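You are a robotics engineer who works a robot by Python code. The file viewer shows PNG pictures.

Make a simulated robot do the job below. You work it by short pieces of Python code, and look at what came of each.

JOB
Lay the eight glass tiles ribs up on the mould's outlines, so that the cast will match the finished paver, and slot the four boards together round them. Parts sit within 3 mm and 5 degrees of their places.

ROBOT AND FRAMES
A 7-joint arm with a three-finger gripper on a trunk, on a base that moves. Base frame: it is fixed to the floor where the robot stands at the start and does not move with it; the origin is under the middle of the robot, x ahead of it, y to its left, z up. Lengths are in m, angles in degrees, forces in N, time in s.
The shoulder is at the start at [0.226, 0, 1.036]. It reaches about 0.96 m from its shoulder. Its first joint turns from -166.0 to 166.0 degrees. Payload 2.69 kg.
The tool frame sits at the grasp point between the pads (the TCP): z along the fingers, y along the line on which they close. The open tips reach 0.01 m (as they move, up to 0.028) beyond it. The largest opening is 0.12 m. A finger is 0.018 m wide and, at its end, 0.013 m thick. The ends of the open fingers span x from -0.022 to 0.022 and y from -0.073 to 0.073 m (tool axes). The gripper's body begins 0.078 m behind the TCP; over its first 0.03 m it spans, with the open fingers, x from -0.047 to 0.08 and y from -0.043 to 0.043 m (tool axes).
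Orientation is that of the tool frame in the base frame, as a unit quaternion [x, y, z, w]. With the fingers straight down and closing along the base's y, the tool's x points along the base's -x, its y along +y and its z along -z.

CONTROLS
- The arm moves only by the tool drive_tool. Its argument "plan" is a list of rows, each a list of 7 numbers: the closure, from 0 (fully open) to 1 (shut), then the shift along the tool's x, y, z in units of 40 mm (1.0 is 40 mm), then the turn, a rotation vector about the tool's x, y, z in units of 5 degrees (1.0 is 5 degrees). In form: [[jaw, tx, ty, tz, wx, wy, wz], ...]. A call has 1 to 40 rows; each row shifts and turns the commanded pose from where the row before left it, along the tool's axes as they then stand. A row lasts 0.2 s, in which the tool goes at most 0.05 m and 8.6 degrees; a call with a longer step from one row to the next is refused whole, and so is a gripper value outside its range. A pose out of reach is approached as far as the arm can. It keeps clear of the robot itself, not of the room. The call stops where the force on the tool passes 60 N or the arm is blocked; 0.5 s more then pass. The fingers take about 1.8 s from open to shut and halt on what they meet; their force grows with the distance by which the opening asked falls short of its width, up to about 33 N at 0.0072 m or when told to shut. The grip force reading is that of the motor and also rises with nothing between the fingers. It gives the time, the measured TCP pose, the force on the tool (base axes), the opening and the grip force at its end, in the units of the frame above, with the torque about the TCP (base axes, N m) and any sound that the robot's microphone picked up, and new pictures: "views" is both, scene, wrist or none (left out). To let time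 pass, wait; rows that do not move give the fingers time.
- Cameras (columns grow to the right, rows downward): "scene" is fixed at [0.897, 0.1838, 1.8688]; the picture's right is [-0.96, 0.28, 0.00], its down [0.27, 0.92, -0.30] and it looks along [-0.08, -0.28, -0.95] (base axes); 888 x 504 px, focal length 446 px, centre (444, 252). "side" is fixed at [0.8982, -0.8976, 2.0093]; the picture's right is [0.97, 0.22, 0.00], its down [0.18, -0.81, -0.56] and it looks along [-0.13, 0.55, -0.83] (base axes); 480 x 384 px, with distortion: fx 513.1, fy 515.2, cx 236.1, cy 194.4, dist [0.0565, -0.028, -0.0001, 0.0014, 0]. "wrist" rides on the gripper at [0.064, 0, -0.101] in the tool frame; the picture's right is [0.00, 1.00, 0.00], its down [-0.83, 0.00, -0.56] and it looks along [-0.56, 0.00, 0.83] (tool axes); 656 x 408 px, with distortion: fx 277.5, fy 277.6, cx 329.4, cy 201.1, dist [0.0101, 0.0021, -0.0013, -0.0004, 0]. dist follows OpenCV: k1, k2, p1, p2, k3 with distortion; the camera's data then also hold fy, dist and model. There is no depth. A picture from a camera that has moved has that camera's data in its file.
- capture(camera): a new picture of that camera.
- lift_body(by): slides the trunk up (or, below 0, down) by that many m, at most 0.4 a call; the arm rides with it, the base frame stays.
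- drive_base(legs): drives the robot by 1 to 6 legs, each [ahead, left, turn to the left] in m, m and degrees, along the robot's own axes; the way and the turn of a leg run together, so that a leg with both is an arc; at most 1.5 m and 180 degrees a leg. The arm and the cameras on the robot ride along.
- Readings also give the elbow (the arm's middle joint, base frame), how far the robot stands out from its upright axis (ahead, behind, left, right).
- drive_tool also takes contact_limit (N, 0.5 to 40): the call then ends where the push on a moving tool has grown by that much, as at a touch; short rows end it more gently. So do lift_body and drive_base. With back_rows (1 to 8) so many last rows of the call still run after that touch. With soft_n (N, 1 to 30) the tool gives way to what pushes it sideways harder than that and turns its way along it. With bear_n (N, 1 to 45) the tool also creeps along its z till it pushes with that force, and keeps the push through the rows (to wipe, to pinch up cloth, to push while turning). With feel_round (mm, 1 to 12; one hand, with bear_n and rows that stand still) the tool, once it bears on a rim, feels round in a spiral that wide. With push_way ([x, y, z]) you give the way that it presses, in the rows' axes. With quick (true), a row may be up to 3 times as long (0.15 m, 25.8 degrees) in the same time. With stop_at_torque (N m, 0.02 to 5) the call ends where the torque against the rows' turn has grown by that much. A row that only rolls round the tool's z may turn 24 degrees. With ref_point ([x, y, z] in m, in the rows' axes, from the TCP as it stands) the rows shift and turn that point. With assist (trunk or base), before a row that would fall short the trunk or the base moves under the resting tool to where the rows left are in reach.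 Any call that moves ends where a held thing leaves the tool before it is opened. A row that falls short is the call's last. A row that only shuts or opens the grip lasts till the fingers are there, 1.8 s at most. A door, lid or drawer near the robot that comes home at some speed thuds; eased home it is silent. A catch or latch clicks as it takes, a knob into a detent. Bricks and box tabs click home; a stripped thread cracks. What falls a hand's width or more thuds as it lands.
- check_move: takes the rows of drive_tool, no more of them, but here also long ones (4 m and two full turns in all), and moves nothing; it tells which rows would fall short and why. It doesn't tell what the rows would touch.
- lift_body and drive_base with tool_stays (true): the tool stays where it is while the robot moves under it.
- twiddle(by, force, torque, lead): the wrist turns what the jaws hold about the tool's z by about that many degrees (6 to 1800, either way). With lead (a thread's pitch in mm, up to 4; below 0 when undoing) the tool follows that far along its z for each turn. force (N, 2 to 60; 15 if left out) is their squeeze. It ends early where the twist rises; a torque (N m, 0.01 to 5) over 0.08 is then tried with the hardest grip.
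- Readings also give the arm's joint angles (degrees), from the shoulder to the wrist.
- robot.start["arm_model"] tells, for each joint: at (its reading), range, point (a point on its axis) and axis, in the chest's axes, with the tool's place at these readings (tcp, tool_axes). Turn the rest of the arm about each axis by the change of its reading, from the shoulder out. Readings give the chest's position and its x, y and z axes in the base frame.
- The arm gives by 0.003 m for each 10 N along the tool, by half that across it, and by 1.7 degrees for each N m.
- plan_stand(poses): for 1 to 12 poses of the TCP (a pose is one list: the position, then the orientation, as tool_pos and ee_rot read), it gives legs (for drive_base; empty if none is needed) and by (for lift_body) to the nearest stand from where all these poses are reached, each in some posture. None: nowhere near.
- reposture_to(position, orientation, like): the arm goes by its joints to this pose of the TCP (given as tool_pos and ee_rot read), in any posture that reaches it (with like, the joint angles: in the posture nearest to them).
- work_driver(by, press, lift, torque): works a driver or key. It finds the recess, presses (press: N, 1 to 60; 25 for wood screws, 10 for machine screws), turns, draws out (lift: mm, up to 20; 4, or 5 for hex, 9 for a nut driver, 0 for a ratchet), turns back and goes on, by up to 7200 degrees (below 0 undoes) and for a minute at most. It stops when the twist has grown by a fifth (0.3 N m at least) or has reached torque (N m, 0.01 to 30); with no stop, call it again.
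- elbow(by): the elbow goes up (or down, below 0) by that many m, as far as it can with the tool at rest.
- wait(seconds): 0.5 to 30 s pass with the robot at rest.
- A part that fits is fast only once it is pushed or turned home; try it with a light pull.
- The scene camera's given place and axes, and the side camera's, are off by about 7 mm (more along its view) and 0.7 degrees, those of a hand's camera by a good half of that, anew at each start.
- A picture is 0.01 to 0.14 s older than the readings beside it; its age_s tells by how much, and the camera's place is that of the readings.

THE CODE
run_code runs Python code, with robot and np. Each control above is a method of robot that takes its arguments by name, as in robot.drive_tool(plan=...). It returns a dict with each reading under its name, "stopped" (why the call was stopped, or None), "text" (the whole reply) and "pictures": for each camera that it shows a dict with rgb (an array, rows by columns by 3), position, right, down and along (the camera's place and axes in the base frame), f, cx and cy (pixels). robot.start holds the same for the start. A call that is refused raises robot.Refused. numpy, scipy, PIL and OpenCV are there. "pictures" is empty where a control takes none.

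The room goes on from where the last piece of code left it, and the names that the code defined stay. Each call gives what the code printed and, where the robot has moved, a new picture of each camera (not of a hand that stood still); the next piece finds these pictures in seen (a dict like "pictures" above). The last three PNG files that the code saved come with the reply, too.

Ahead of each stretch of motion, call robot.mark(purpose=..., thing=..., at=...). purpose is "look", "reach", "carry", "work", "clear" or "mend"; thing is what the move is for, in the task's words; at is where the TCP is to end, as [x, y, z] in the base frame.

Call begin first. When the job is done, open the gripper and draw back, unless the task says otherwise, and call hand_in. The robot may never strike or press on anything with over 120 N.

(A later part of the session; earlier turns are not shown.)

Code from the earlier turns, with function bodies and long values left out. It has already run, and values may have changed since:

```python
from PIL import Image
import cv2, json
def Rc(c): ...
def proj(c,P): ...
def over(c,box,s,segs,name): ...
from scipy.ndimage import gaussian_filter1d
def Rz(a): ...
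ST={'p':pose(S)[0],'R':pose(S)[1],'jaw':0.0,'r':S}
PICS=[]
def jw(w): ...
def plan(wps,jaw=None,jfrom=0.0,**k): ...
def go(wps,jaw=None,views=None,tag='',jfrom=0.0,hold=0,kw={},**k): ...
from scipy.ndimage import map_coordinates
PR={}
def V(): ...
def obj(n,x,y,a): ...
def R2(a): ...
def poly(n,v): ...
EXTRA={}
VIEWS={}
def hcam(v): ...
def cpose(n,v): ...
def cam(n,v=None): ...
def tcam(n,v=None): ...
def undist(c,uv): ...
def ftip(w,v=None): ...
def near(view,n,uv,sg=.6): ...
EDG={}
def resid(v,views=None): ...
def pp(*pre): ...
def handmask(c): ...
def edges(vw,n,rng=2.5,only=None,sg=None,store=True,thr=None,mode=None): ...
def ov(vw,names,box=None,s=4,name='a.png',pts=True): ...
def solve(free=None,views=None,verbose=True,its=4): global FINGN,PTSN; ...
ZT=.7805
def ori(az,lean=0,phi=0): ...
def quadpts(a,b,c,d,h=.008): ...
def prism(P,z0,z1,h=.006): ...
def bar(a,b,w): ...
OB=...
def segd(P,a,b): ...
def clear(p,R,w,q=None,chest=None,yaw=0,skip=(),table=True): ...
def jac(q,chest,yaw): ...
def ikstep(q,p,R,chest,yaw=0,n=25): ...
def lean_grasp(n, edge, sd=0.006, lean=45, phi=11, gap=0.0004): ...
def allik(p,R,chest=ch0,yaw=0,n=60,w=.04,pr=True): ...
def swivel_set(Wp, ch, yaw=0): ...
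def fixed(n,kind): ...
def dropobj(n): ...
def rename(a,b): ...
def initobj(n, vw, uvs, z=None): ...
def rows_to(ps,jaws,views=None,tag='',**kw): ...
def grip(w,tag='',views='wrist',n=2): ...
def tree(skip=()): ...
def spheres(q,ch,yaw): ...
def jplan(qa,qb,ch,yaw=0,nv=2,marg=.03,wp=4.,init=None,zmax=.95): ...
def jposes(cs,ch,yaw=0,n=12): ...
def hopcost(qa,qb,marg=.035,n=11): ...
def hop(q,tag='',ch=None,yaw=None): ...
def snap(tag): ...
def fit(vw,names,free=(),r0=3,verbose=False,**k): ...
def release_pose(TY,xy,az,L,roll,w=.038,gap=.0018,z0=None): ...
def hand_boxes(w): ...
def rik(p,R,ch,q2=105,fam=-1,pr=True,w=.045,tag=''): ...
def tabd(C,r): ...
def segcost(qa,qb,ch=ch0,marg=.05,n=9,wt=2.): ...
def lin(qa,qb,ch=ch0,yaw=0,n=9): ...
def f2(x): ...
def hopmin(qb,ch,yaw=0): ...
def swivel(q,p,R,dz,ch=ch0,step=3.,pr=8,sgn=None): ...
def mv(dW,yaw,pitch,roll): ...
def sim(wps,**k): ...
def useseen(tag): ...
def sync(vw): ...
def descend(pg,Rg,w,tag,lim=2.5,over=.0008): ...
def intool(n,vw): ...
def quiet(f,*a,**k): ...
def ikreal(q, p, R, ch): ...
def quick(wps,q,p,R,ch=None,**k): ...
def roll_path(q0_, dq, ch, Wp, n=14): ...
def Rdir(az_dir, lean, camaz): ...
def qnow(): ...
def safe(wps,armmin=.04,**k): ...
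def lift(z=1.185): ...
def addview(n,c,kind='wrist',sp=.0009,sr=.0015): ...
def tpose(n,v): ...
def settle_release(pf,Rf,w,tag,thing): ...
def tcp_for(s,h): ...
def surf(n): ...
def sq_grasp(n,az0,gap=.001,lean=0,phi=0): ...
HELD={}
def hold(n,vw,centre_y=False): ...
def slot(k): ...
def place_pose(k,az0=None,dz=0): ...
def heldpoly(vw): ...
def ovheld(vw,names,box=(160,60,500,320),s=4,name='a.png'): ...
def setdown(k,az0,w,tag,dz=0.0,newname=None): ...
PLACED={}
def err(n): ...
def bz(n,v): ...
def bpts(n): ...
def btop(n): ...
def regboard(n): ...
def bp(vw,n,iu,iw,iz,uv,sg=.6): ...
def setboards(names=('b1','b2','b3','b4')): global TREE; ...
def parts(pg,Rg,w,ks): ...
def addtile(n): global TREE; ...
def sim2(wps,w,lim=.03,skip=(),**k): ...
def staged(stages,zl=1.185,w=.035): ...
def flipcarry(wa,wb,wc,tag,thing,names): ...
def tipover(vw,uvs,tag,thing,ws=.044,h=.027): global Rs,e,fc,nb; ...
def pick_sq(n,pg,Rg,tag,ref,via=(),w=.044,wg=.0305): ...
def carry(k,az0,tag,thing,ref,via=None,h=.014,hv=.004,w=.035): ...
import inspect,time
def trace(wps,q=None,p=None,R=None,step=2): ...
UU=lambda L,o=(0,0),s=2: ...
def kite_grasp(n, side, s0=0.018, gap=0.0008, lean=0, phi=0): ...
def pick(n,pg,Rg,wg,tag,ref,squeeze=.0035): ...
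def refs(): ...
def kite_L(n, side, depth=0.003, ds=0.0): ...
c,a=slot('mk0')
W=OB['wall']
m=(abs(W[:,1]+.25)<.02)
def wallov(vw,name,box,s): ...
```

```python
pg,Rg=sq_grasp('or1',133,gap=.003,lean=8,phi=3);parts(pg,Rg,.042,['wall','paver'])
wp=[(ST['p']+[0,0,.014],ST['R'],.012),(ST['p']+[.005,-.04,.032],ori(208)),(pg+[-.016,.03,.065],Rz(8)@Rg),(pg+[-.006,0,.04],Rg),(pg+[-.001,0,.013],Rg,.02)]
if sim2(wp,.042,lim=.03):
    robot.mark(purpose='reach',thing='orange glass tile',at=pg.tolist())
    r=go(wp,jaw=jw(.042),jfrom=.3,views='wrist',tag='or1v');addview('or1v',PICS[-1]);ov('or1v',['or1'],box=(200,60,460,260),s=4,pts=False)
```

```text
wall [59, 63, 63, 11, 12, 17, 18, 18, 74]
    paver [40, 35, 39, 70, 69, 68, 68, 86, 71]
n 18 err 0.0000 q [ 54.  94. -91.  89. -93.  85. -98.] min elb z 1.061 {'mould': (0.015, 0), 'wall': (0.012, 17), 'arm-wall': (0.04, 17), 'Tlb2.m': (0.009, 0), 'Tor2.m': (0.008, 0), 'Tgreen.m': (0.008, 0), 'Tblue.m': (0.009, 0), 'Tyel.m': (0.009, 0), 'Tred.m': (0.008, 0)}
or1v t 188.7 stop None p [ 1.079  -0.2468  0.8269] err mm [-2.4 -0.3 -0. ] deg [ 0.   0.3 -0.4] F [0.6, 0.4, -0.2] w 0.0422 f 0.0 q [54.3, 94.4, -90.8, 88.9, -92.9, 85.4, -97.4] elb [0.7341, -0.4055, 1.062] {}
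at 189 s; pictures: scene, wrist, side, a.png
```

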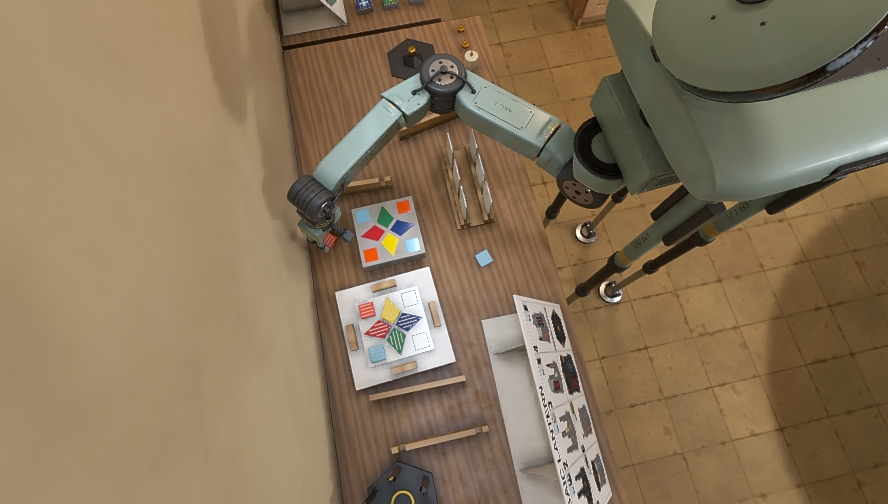

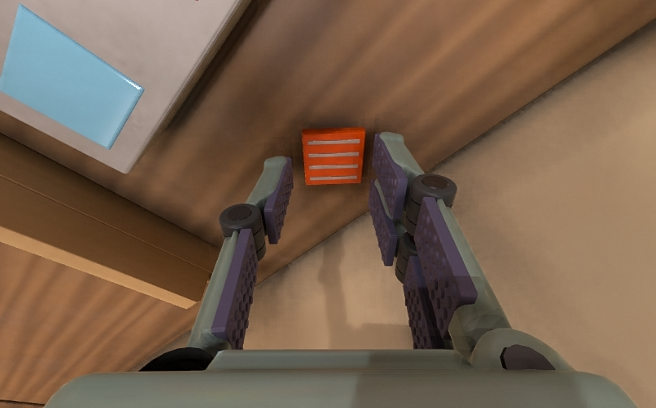

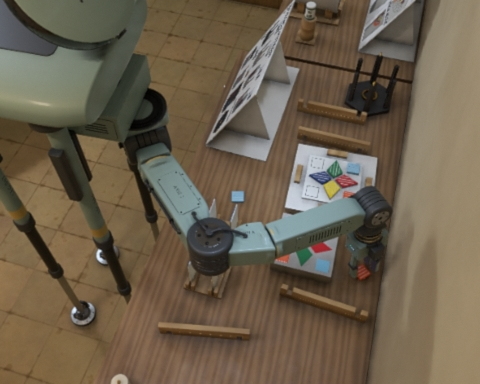

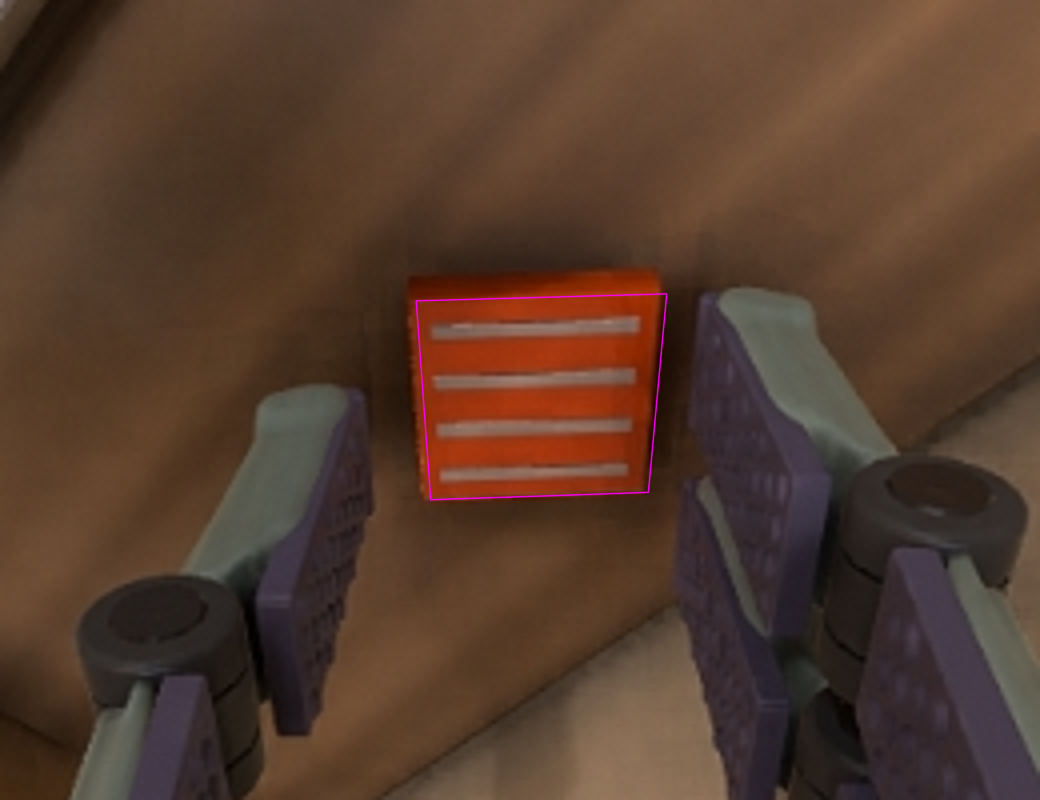

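```python
near('or1v','or1',UU([(662,293),(408,300),(422,500),(646,492)],(200,60),4));solve(['or1v','or1'],verbose=False)
fit('or1v',['or1'],['or1'],r0=2);pp('or1','or1v');sync('or1v');pg,Rg=sq_grasp('or1',133,gap=.003,lean=8,phi=3);print(ST['p']-pg)
r=pick('or1',pg,Rg,.034,'or1g',[]);hold('or1','or1g')
```

```text
or1v {'or1': 53} pose-cmd mm [ 0.1 -1.1 -0.8]
or1_x=1.0859(0.0003)  or1_y=-0.2483(0.0003)  or1_a=43.1235(0.3204)
or1v_tx=0.0013(0.0003)  or1v_rx=0.0003(0.0015)  or1v_ty=-0.0002(0.0003)  or1v_ry=-0.0001(0.0015)  or1v_tz=-0.0015(0.0003)  or1v_rz=-0.0000(0.0015)
[-0.0007 -0.0011  0.0122]
or1ga t 189.8 stop None p [ 1.08   -0.2453  0.8145] err mm [-2.2  1.2  0.6] deg [-0.   0.2 -0.5] F [0.0, -0.4, 0.1] w 0.0422 f 0.1 q [54.1, 93.6, -91.7, 89.0, -93.8, 84.4, -97.2] elb [0.7318, -0.4087, 1.0547] {}
or1g t 190.6 stop None p [ 1.08   -0.2454  0.8145] err mm [-2.2  1.1  0.6] deg [-0.   0.2 -0.5] F [-0.1, -0.1, -0.5] w 0.0341 f 10.4 q [54.1, 93.6, -91.7, 89.0, -93.8, 84.4, -97.2] elb [0.7318, -0.4087, 1.0547] {}
or1g {'or1': 25} pose-cmd mm [-0.3 -0.   0.2]
or1_x=1.0856(0.0009)  or1_y=-0.2480(0.0009)  or1_a=44.1700(0.5261)
held at [ 1.  -0.  33.9] yaw in hand -88.3
at 191 s; pictures: scene, wrist, side, a.png
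```

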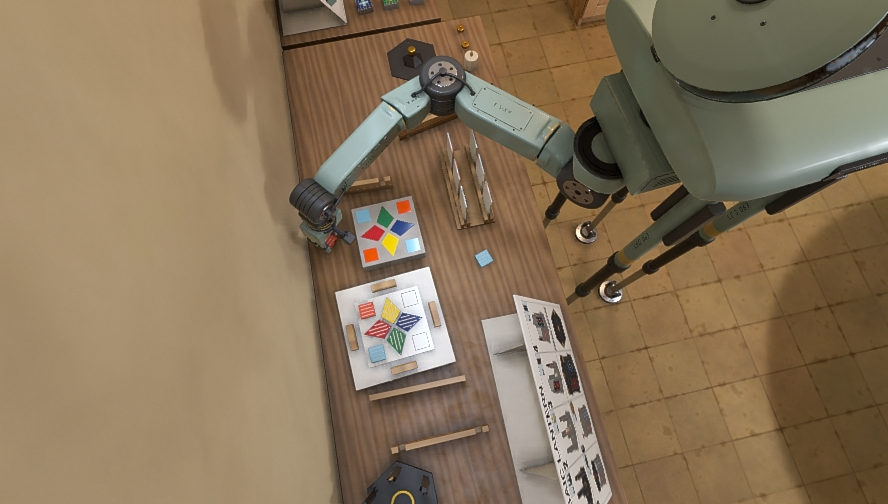

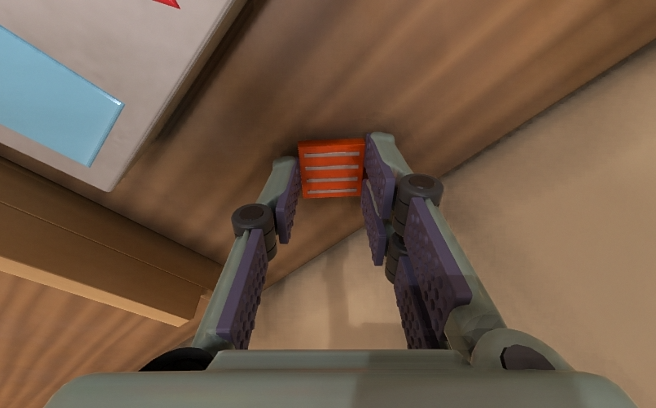

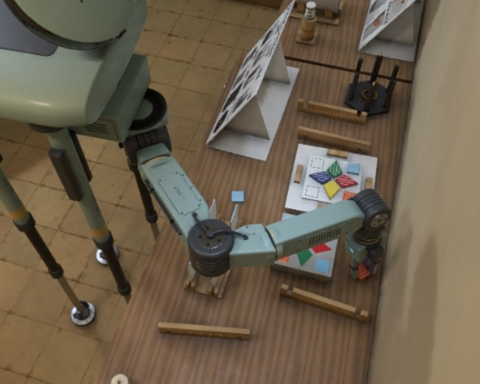

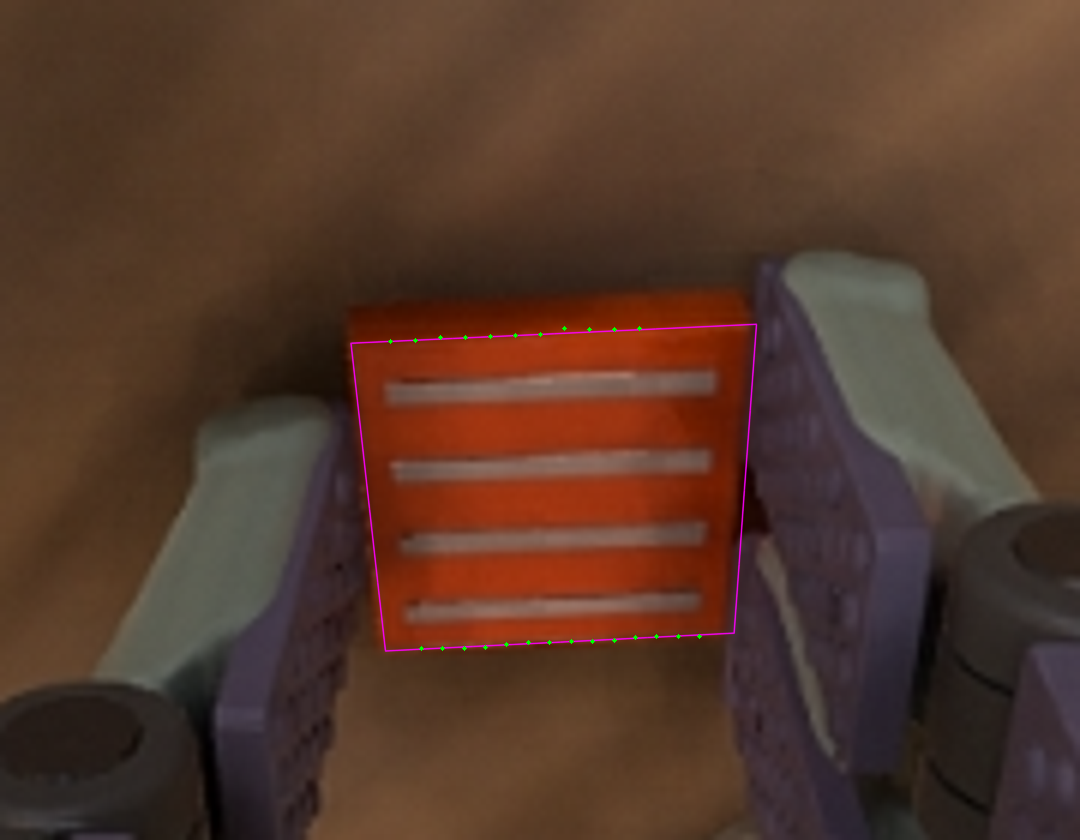

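```python
rename('or1','or1.h');HELD['n']='or1.h';HELD['c'][1]=-.0004
pp_,Rp=place_pose('ms1',180);parts(pp_,Rp,.040,['Tgreen.m','Tblue.m','cleat']);print(pp_)
via=[(ST['p']+[-.001,0,.014],ST['R'],.01),(ST['p']+[-.012,.012,.06],ST['R'],.03),(pp_+[.02,-.04,.035],Rz(-6)@Rp)]
r=carry('ms1',180,'or1c','orange glass tile',refs(),via=via,h=.018,hv=.008,w=.034)
```

```text
Tgreen.m [21, 43, 57, 27, 49, 61, 108, 108, 132]
    Tblue.m [4, 33, 47, 50, 62, 70, 101, 106, 119]
    cleat [31, 42, 53, 9, 41, 56, 100, 108, 110]
[0.9223 0.0629 0.8387]
n 16 err 0.0000 q [ 33.  97. -88. 116. -90.  85. -95.] min elb z 1.058 {'arm-wall': (0.039, 0), 'Tblue.m': (0.01, 15)}
or1c t 194.1 stop None p [0.9227 0.0624 0.8455] err mm [ 0.4 -0.5 -1.2] deg [ 0.   0.1 -0.3] F [-0.7, -0.4, -1.6] w 0.0341 f 10.7 q [32.9, 96.9, -87.8, 116.2, -90.5, 85.4, -94.1] elb [0.8178, -0.2995, 1.0802] {}
or1c {'ms1': 22, 'ms2': 56} pose-cmd mm [0.1 0.9 0.8]
hover mm [0.1 0.9 8.8] deg [-0.07  0.04  0.01]
at 194 s; pictures: scene, wrist, side, a.png
```

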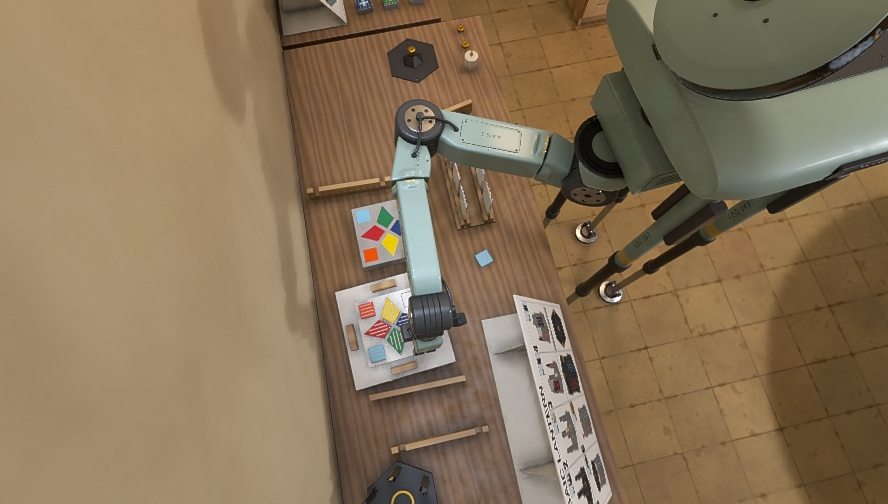

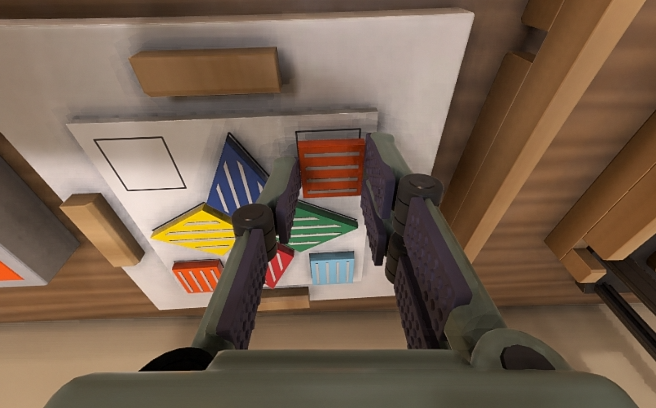

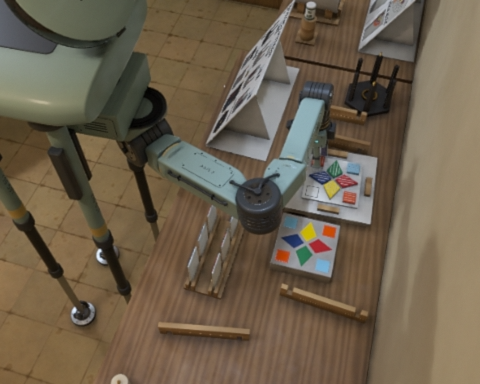

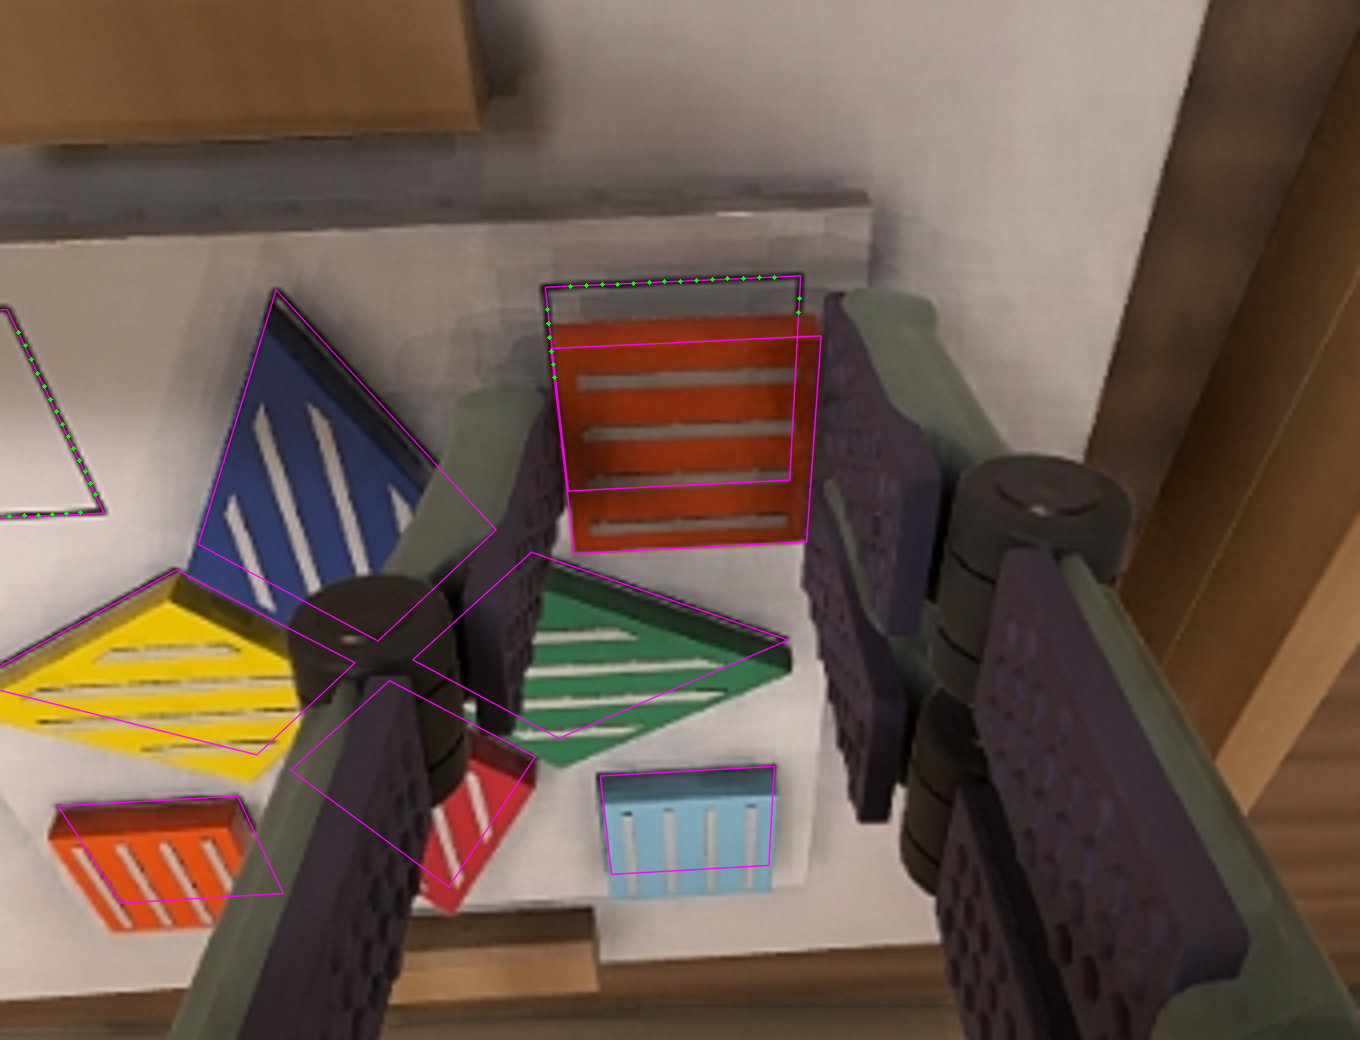

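```python
sync('or1c');ST['p'][2]-=.0003;r=setdown('ms1',180,.0385,'or1d',dz=0,newname='or1.m')
fit('or1d',['ms1','ms2'],r0=4);fit('or1d',['or1.m'],['or1.m'],r0=3);err('or1.m');ov('or1d',list(PLACED)+refs(),box=(60,90,420,320),s=4);addtile('or1.m');TREE=tree()
```

```text
or1da t 195.0 stop None p [0.9217 0.0639 0.8408] err mm [-0.6  1.   2.1] deg [ 0.  -0.  -0.3] F [1.1, 0.2, 3.3] w 0.0341 f 10.4 q [33.0, 96.4, -88.6, 116.4, -91.3, 84.9, -94.0] elb [0.8147, -0.3042, 1.0781] {}
or1d t 196.0 stop None p [0.9216 0.0639 0.8409] err mm [-0.7  1.   2.2] deg [ 0.1  0.1 -0.1] F [-0.5, 0.0, 0.7] w 0.038 f 0.0 q [33.0, 96.5, -88.5, 116.4, -91.1, 85.0, -94.1] elb [0.8147, -0.3042, 1.0781] {}
or1d {'ms1': 17, 'ms2': 56} pose-cmd mm [-0.1  0.3  2.7]
or1d {'or1.m': 35} pose-cmd mm [0.1 0.2 2.5]
or1.m off mm [-0.9  0.4] deg -0.5 sd 0.2 0.2
at 196 s; pictures: scene, wrist, side, a.png
```

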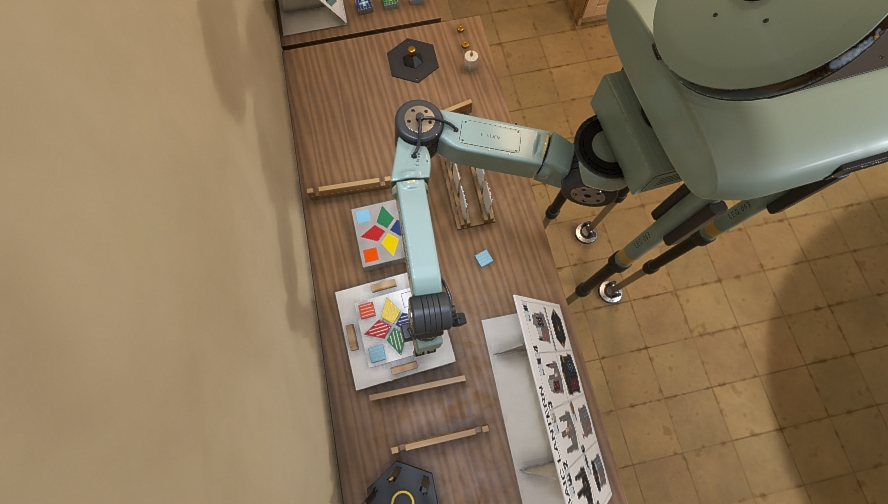

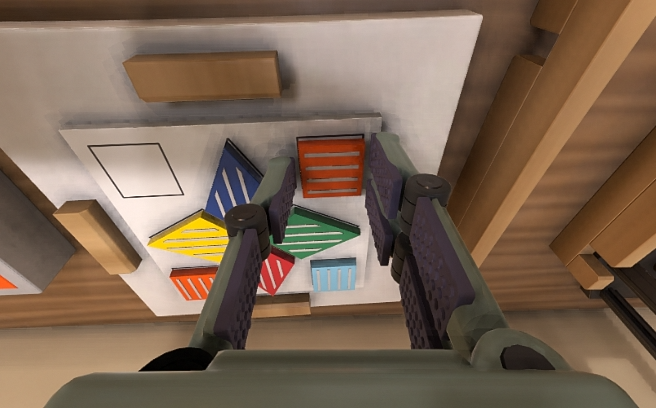

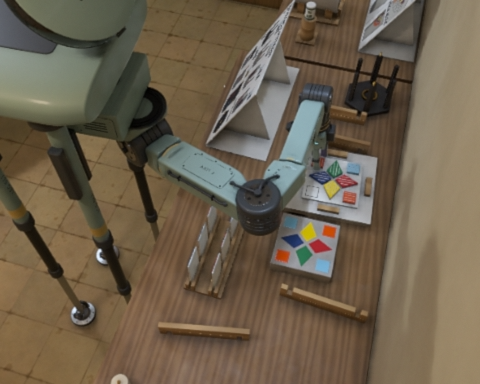

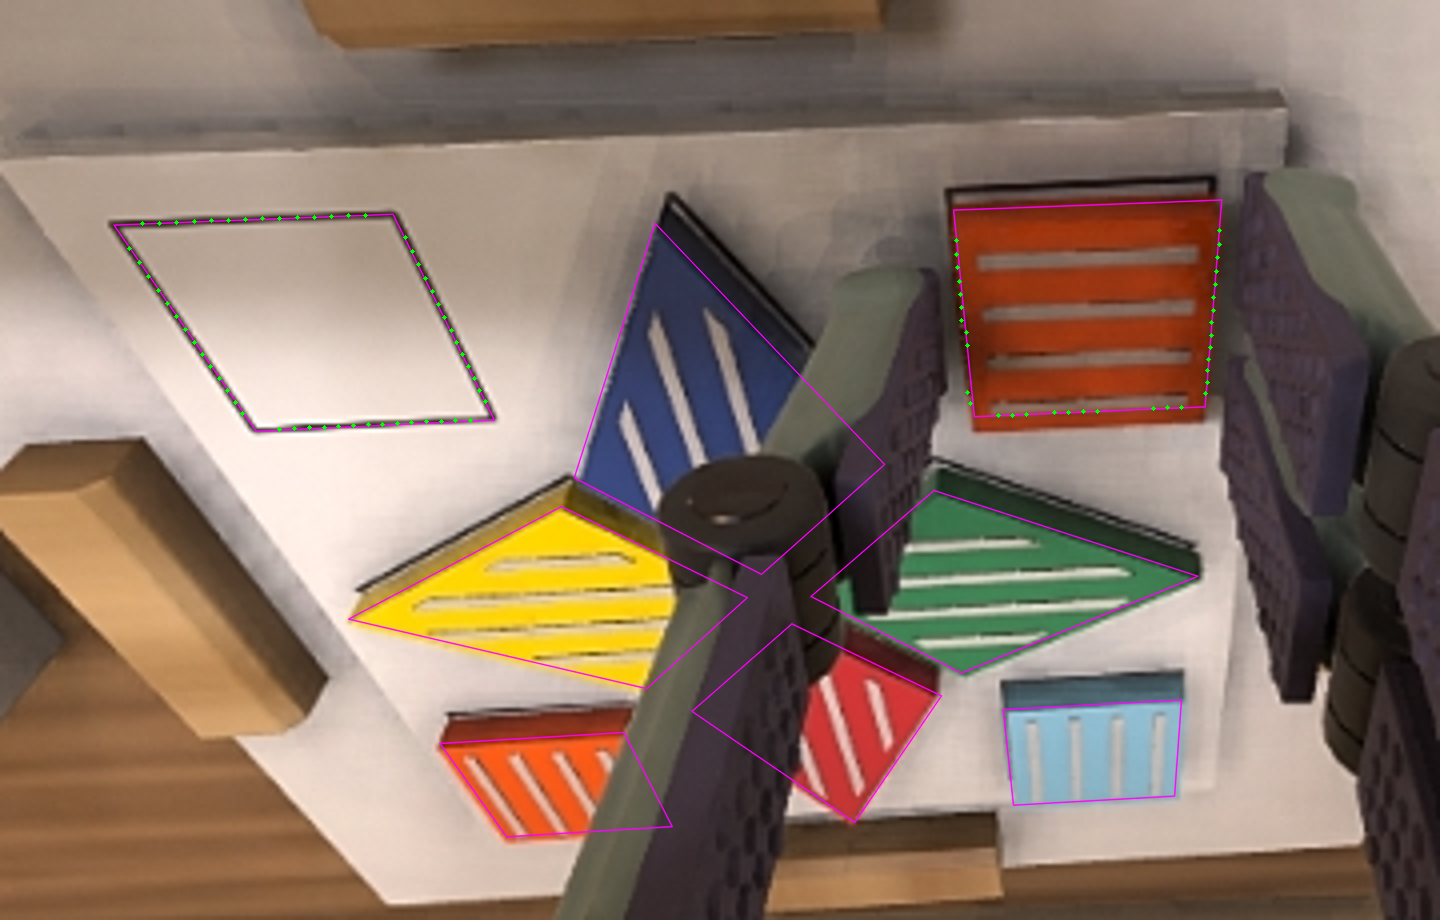

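```python
def sil(vw,n,rng=2.5):
    # silhouette of a tile by its colour: top edges where the side is hidden, bottom edges where it shows
    EXTRA[n+'B']=lambda v,n=n:poly(n,v)-[0,0,v['t']]
    c=cam(vw);img=VIEWS[vw]['f32'];v=V()
    if 'mask' not in VIEWS[vw]: VIEWS[vw]['mask']=handmask(VIEWS[vw])
    M=VIEWS[vw]['mask'].copy().astype(np.uint8)
    if VIEWS[vw].get('heldp') is not None: cv2.fillPoly(M,[VIEWS[vw]['heldp']],1)
    H,W_=M.shape;Pt=poly(n,v);Pb=Pt-[0,0,v['t']];ctr=Pt.mean(0);col=COL[n.split('.')[0][:2]];col=col-col.mean();col/=np.linalg.norm(col)
    ss=np.arange(-rng-1.5,rng+1.51,.25);out={n:([],[]),n+'B':([],[])}
    for o in PLACED:
        if o!=n:
            Q=poly(o,v);Q=np.vstack([Q,Q-[0,0,v['t']]])
            if ((Q-c['position'])@Rc(c))[:,2].min()>.03: cv2.fillPoly(M,[cv2.convexHull(np.round(proj(c,Q)).astype(np.int32))],1)
    if ((Pb-c['position'])@Rc(c))[:,2].min()<.03: return 0
    for i in range(4):
        e=Pt[(i+1)%4]-Pt[i];nn3=np.array([e[1],-e[0],0]);nn3*=np.sign(nn3@(Pt[i]-ctr));vis=nn3@(c['position']-Pt[i])>0
        P=Pb if vis else Pt;key=n+'B' if vis else n;a,b=P[i],P[(i+1)%4];uv=proj(c,np.array([a,b]));L=np.linalg.norm(uv[1]-uv[0])
        if L<8: continue
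        f=np.linspace(.15,.85,int(np.clip(L/4,3,10)));q=proj(c,a+np.outer(f,b-a));q2=proj(c,a+np.outer(f+.01,b-a));uc=proj(c,P.mean(0)[None])[0];got=[]
        for u,u2 in zip(q,q2):
            t=(u2-u)/np.linalg.norm(u2-u);nn=np.array([t[1],-t[0]]);nn*=np.sign(nn@(u-uc));G=u+ss[:,None,None]*nn+np.array([-1.,0,1])[None,:,None]*t
            if G[...,0].min()<1 or G[...,1].min()<1 or G[...,0].max()>W_-2 or G[...,1].max()>H-2: continue
            if M[np.round(G[:,1,1]).astype(int),np.round(G[:,1,0]).astype(int)].any(): continue
            pf_=np.stack([map_coordinates(img[...,k],[G[...,1],G[...,0]],order=1).mean(1) for k in range(3)],1);D=pf_@col
            s_=np.zeros(len(ss));s_[2:-2]=D[:-4]-D[4:];s_=gaussian_filter1d(s_,1.5);k=6+int(np.argmax(s_[6:-6]))
            if s_[k]<5 or k in(6,len(ss)-7): continue
            dk=.5*(s_[k-1]-s_[k+1])/(s_[k-1]-2*s_[k]+s_[k+1]-1e-9);got.append(u+(ss[k]+dk*.25)*nn)
        if len(got)>=3: out[key][0].extend([i]*len(got));out[key][1].extend(got)
    tot=0
    for key,(EI,XY) in out.items():
        EDG.pop((vw,key),None)
        if len(XY)>=3: VIEWS[vw].setdefault('eu',{})[key]=np.array(XY);EDG[(vw,key)]=(np.array(EI),undist(c,XY),.7);tot+=len(XY)
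    return tot
COL={k:np.array(x,float) for k,x in dict(re=(200,40,50),gr=(40,130,70),bl=(45,70,140),ye=(240,200,20),lb=(120,180,215)).items()};COL['or']=np.array([235.,80,20])
MV={'g5':['lb2.m'],'g6':['lb2.m','or2.m'],'g9':['lb2.m','or2.m','green.m'],'bl3':['lb2.m','or2.m','green.m'],'bl4':['or2.m','green.m','blue.m'],'ye3':['lb2.m','or2.m','green.m','blue.m'],'ye4':['lb2.m','or2.m','green.m','blue.m','yel.m'],'re1':['lb2.m','or2.m','green.m','yel.m'],'re3':['lb2.m','or2.m','blue.m','yel.m'],'re6':['lb2.m','or2.m','green.m','blue.m','yel.m','red.m'],'or1c':['lb2.m','or2.m','green.m','blue.m','yel.m','red.m'],'or1d':list(PLACED)}
PR['or1.m_x'][0]+=.0026
for vw,ns in MV.items():
    for k in [k for k in EDG if k[0]==vw and (k[1] in ns or PLACED.get('x') or k[1] in [PLACED[n] for n in ns])]: EDG.pop(k)
    print(vw,{n:sil(vw,n) for n in ns})
```

```text
g5 {'lb2.m': 0}
g6 {'lb2.m': 36, 'or2.m': 28}
g9 {'lb2.m': 40, 'or2.m': 26, 'green.m': 29}
bl3 {'lb2.m': 0, 'or2.m': 40, 'green.m': 40}
bl4 {'or2.m': 40, 'green.m': 39, 'blue.m': 28}
ye3 {'lb2.m': 20, 'or2.m': 20, 'green.m': 18, 'blue.m': 40}
ye4 {'lb2.m': 34, 'or2.m': 25, 'green.m': 17, 'blue.m': 40, 'yel.m': 36}
re1 {'lb2.m': 24, 'or2.m': 13, 'green.m': 0, 'yel.m': 9}
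re3 {'lb2.m': 10, 'or2.m': 40, 'blue.m': 20, 'yel.m': 40}
re6 {'lb2.m': 13, 'or2.m': 38, 'green.m': 0, 'blue.m': 16, 'yel.m': 40, 'red.m': 37}
or1c {'lb2.m': 31, 'or2.m': 12, 'green.m': 10, 'blue.m': 10, 'yel.m': 17, 'red.m': 0}
or1d {'lb2.m': 32, 'or2.m': 10, 'green.m': 10, 'blue.m': 10, 'yel.m': 17, 'red.m': 0, 'or1.m': 23}
at 196 s; pictures: none, as the robot has not moved
```

```python
print([k for k in PR if '_' not in k or k[:2] in('m_','bd','hc','c_','h_')])
t0_=time.time()
SAVE={k:list(x) for k,x in PR.items()}
fr=list(MV)+list(PLACED)+['t','kd','kh','kl','m_e','m_k','m_s']+[k for k in PR if '_' not in k and k[0]=='s' and len(k)<4]
print(fr)
solve(fr);
for vw,ns in MV.items(): [sil(vw,n,1.5) for n in ns]
solve(fr);print(time.time()-t0_)
for n in PLACED: err(n)
pp('t','kd','kh','kl','m_e','m_k','m_s',*fr[len(MV)+len(PLACED)+7:])
ov('or1d',list(PLACED)+[n+'B' for n in PLACED],box=(130,120,400,310),s=5);ov('re6',list(PLACED)+[n+'B' for n in PLACED],box=(170,0,530,280),s=4,name='b.png')
```

```text
['zt', 't', 'sq', 'kd', 'kh', 'kl', 'm_b', 'm_p', 'm_hb', 'm_hp', 'm_k', 'm_s', 'm_e', 'ftip', 'fw0', 'm_x', 'm_y', 'm_a', 'bd_l', 'bd_t', 'bd_h', 'bd_no', 'bd_ni', 'bd_nz', 'bd_nu']
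['g5', 'g6', 'g9', 'bl3', 'bl4', 'ye3', 'ye4', 're1', 're3', 're6', 'or1c', 'or1d', 'lb2.m', 'or2.m', 'green.m', 'blue.m', 'yel.m', 'red.m', 'or1.m', 't', 'kd', 'kh', 'kl', 'm_e', 'm_k', 'm_s', 'sq']
rms 0.53 med 0.25 9862
rms 0.52 med 0.25 9888
33.38698148727417
lb2.m off mm [-0.6 -0.4] deg -0.3 sd 0.0 0.0
or2.m off mm [0.3 0.1] deg 0.4 sd 0.0 0.0
green.m off mm [0.6 0.5] deg -0.3 sd 0.0 0.1
blue.m off mm [ 0.3 -0.6] deg 0.1 sd 0.1 0.0
yel.m off mm [-0.3  1. ] deg 0.2 sd 0.1 0.1
red.m off mm [1.2 0.6] deg 1.1 sd 0.1 0.1
or1.m off mm [ 1.9 -0.3] deg -0.6 sd 0.2 0.2
t=0.0064(0.0000)
kd=0.0227(0.0000)
kh=0.0227(0.0000)
kl=0.0643(0.0000)
m_e=0.0003(0.0000)
m_k=0.0054(0.0000)
m_s=0.0521(0.0000)
sq=0.0335(0.0000)
at 196 s; pictures: a.png, b.png
```

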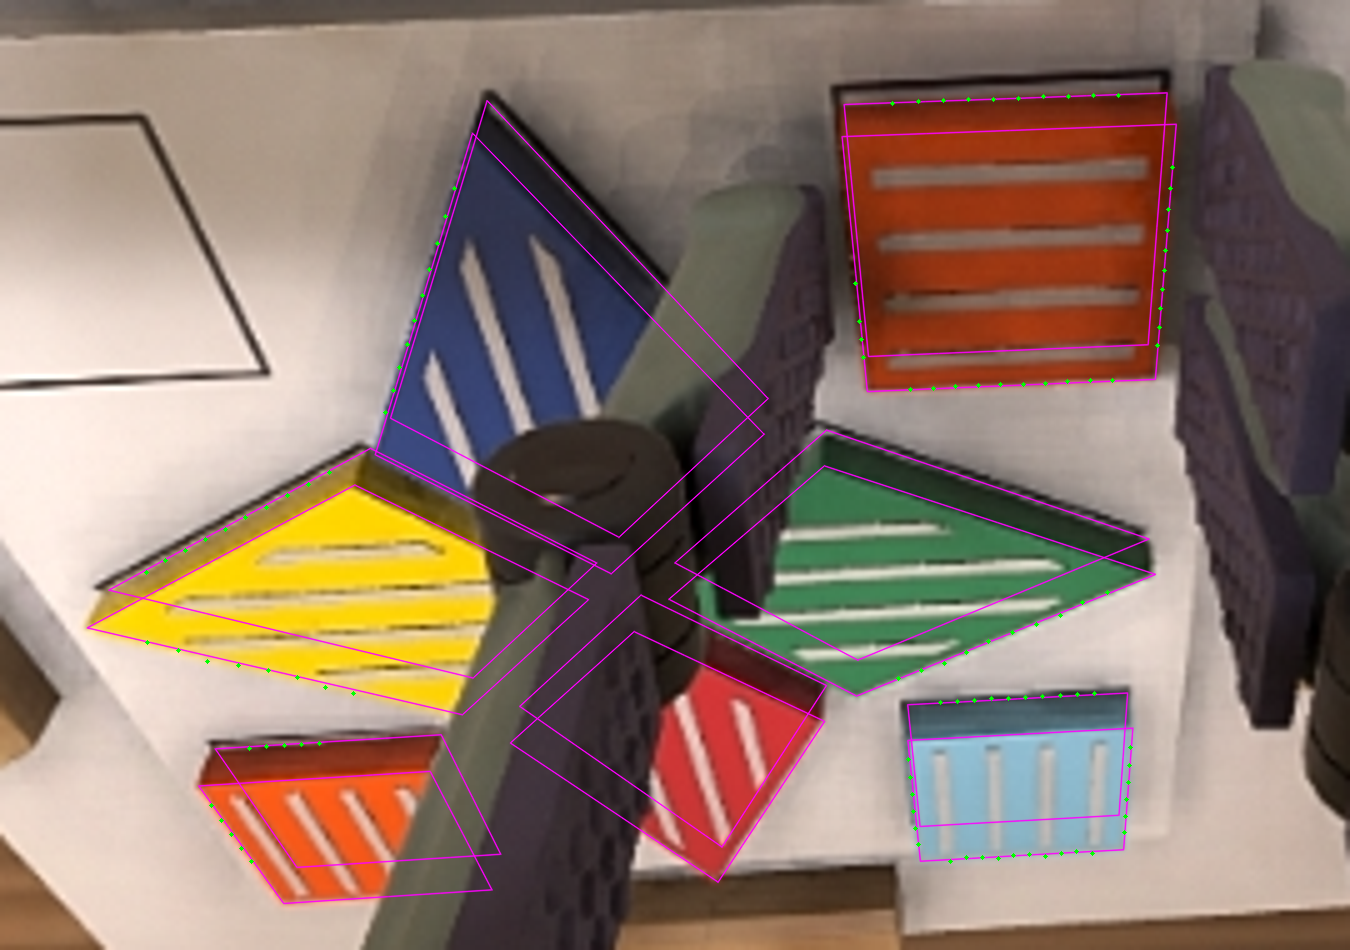

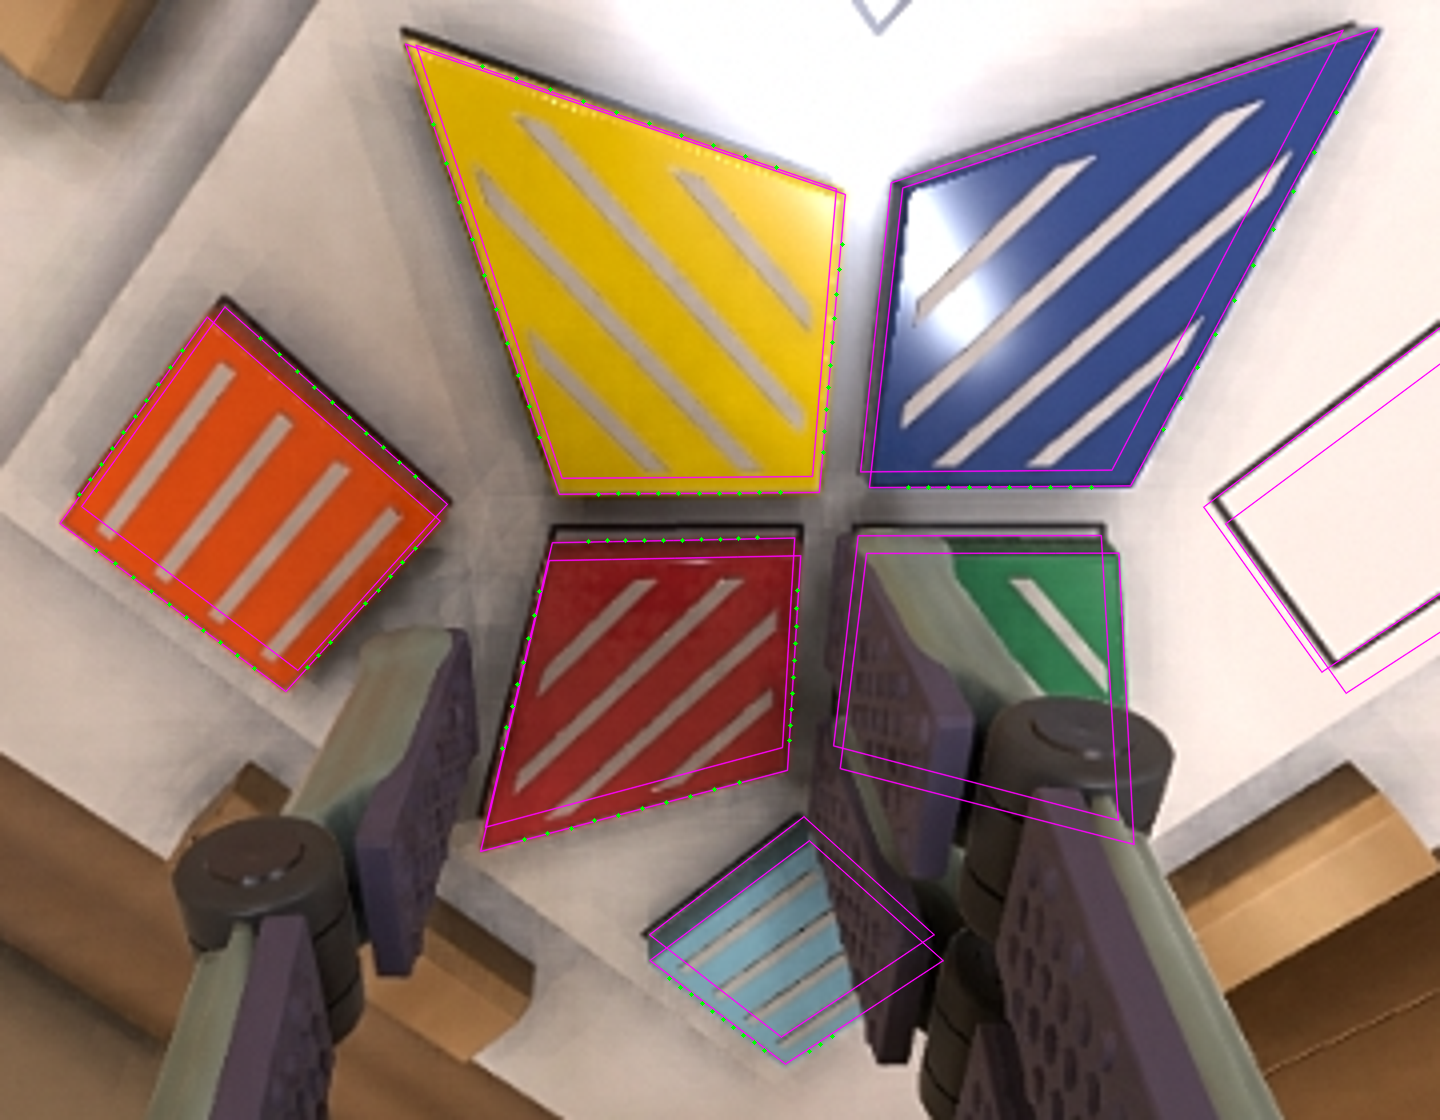

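```python
sync('or1d')
for n in PLACED: addtile(n)
TREE=tree()
def lb_grasp(lean=15,phi=3.5,sh=.004):
    p,R=sq_grasp('lb1',13,gap=.003,lean=lean,phi=phi);return p-np.r_[R2(V()['lb1_a'])@[sh,0],0],R
for lean in(10,13,16):
    pg,Rg=lb_grasp(lean,lean*.24)
    wp=[(ST['p']+[0,0,.016],ST['R'],.012),(ST['p']+[-.01,-.035,.03],ori(150,6)),((.83,-.06,.868),ori(70,8)),(pg+[.012,0,.04],Rg),(pg+[0,0,.012],Rg,.02)]
    print(lean,pg);sim2(wp+[(pg,Rg,.01)],.042,lim=.03);safe(wp+[(pg,Rg,.01)])
```

```text
10 [ 0.721  -0.0901  0.814 ]
n 30 err 0.0000 q [ 59. 110. -94. 147. -73.  77.  70.] min elb z 1.080 {'mould': (0.01, 0), 'cleat': (0.013, 0), 'Tgreen.m': (0.022, 0), 'Tblue.m': (0.005, 0), 'Tor1.m': (0.005, 0)}
  pred {'n': 30, 'arm': 0.102, 'elbz': 1.08, 'err': 0.0, 'lim': 0} [ 59. 110. -94. 147. -73.  77.  70.]
13 [ 0.7223 -0.0895  0.8146]
n 30 err 0.0000 q [ 57. 110. -95. 145. -70.  78.  69.] min elb z 1.080 {'mould': (0.01, 0), 'cleat': (0.013, 0), 'Tgreen.m': (0.022, 0), 'Tblue.m': (0.005, 0), 'Tor1.m': (0.005, 0)}
  pred {'n': 30, 'arm': 0.102, 'elbz': 1.08, 'err': 0.0, 'lim': 2} [ 57. 110. -95. 145. -70.  78.  69.]
16 [ 0.7236 -0.0889  0.8151]
n 30 err 0.0000 q [ 55. 110. -96. 142. -68.  80.  69.] min elb z 1.080 {'mould': (0.01, 0), 'cleat': (0.013, 0), 'Tgreen.m': (0.022, 0), 'Tblue.m': (0.005, 0), 'Tor1.m': (0.005, 0)}
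  pred {'n': 30, 'arm': 0.102, 'elbz': 1.08, 'err': 0.0, 'lim': 5} [ 55. 110. -96. 142. -68.  80.  69.]
at 196 s; pictures: none, as the robot has not moved
```

```python
pg,Rg=lb_grasp(14,3.3)
wp=[(ST['p']+[0,0,.016],ST['R'],.012),(ST['p']+[-.01,-.035,.03],ori(150,6)),((.83,-.06,.868),ori(70,8)),(pg+[.012,0,.04],Rg),(pg+[0,0,.012],Rg,.02)]
ps,rows,j=plan(wp+[(pg,Rg,.01)]);cm=robot.check_move(plan=rows);print(cm['text'],{k:cm[k] for k in cm if k not in('text','pictures')})
```

```text
every row is in reach {'stopped': None, 'every row is in reach': ''}
at 196 s; pictures: scene, wrist, side
```

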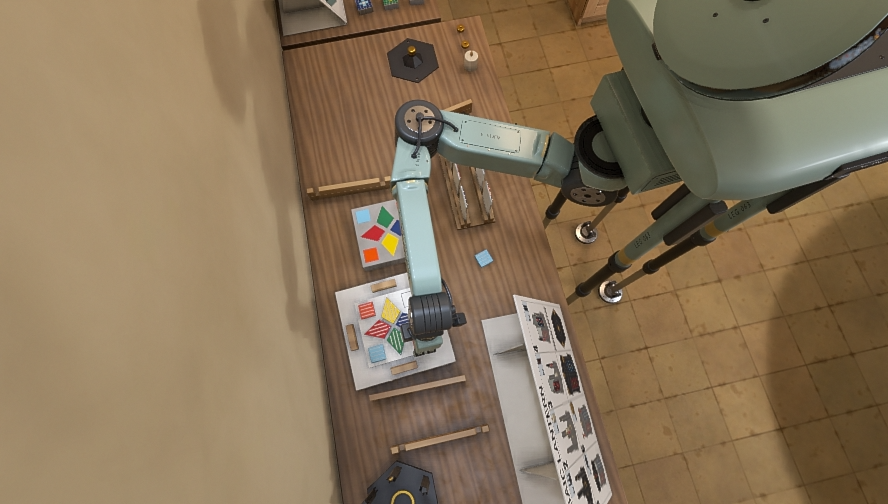

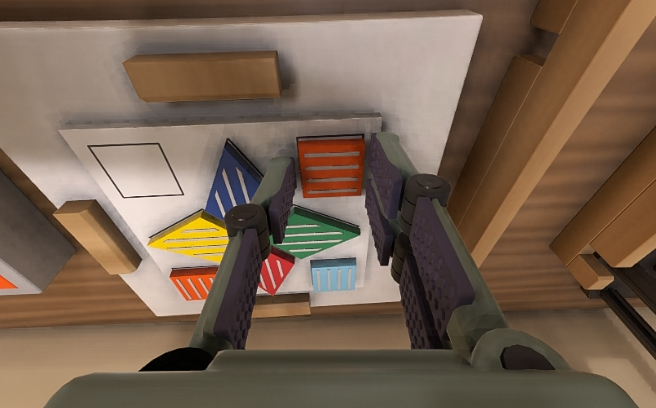

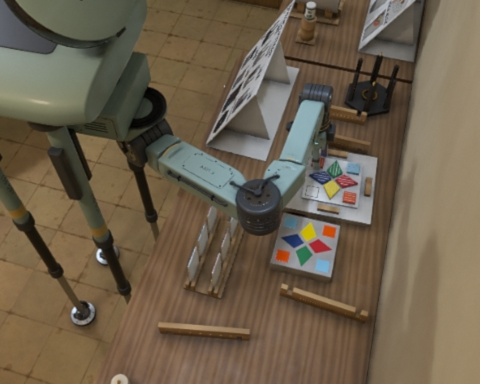

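```python
robot.mark(purpose='reach',thing='light blue glass tile',at=pg.tolist())
r=go(wp,jaw=jw(.043),jfrom=.3,views='wrist',tag='lb1v');print(r['chest position']);addview('lb1v',PICS[-1]);ov('lb1v',['lb1'],box=(200,60,460,260),s=4,pts=False)
```

```text
lb1v t 202.9 stop None p [ 0.7202 -0.0877  0.8262] err mm [-2.6  1.6 -0.6] deg [-0.1 -0.1  0. ] F [0.2, 0.5, -0.1] w 0.0431 f 0.1 q [57.4, 107.8, -92.6, 144.2, -69.0, 81.7, 70.3] elb [0.7127, -0.4069, 1.1436] {}
[0.3944, -0.1367, 1.039]
at 203 s; pictures: scene, wrist, side, a.png
```

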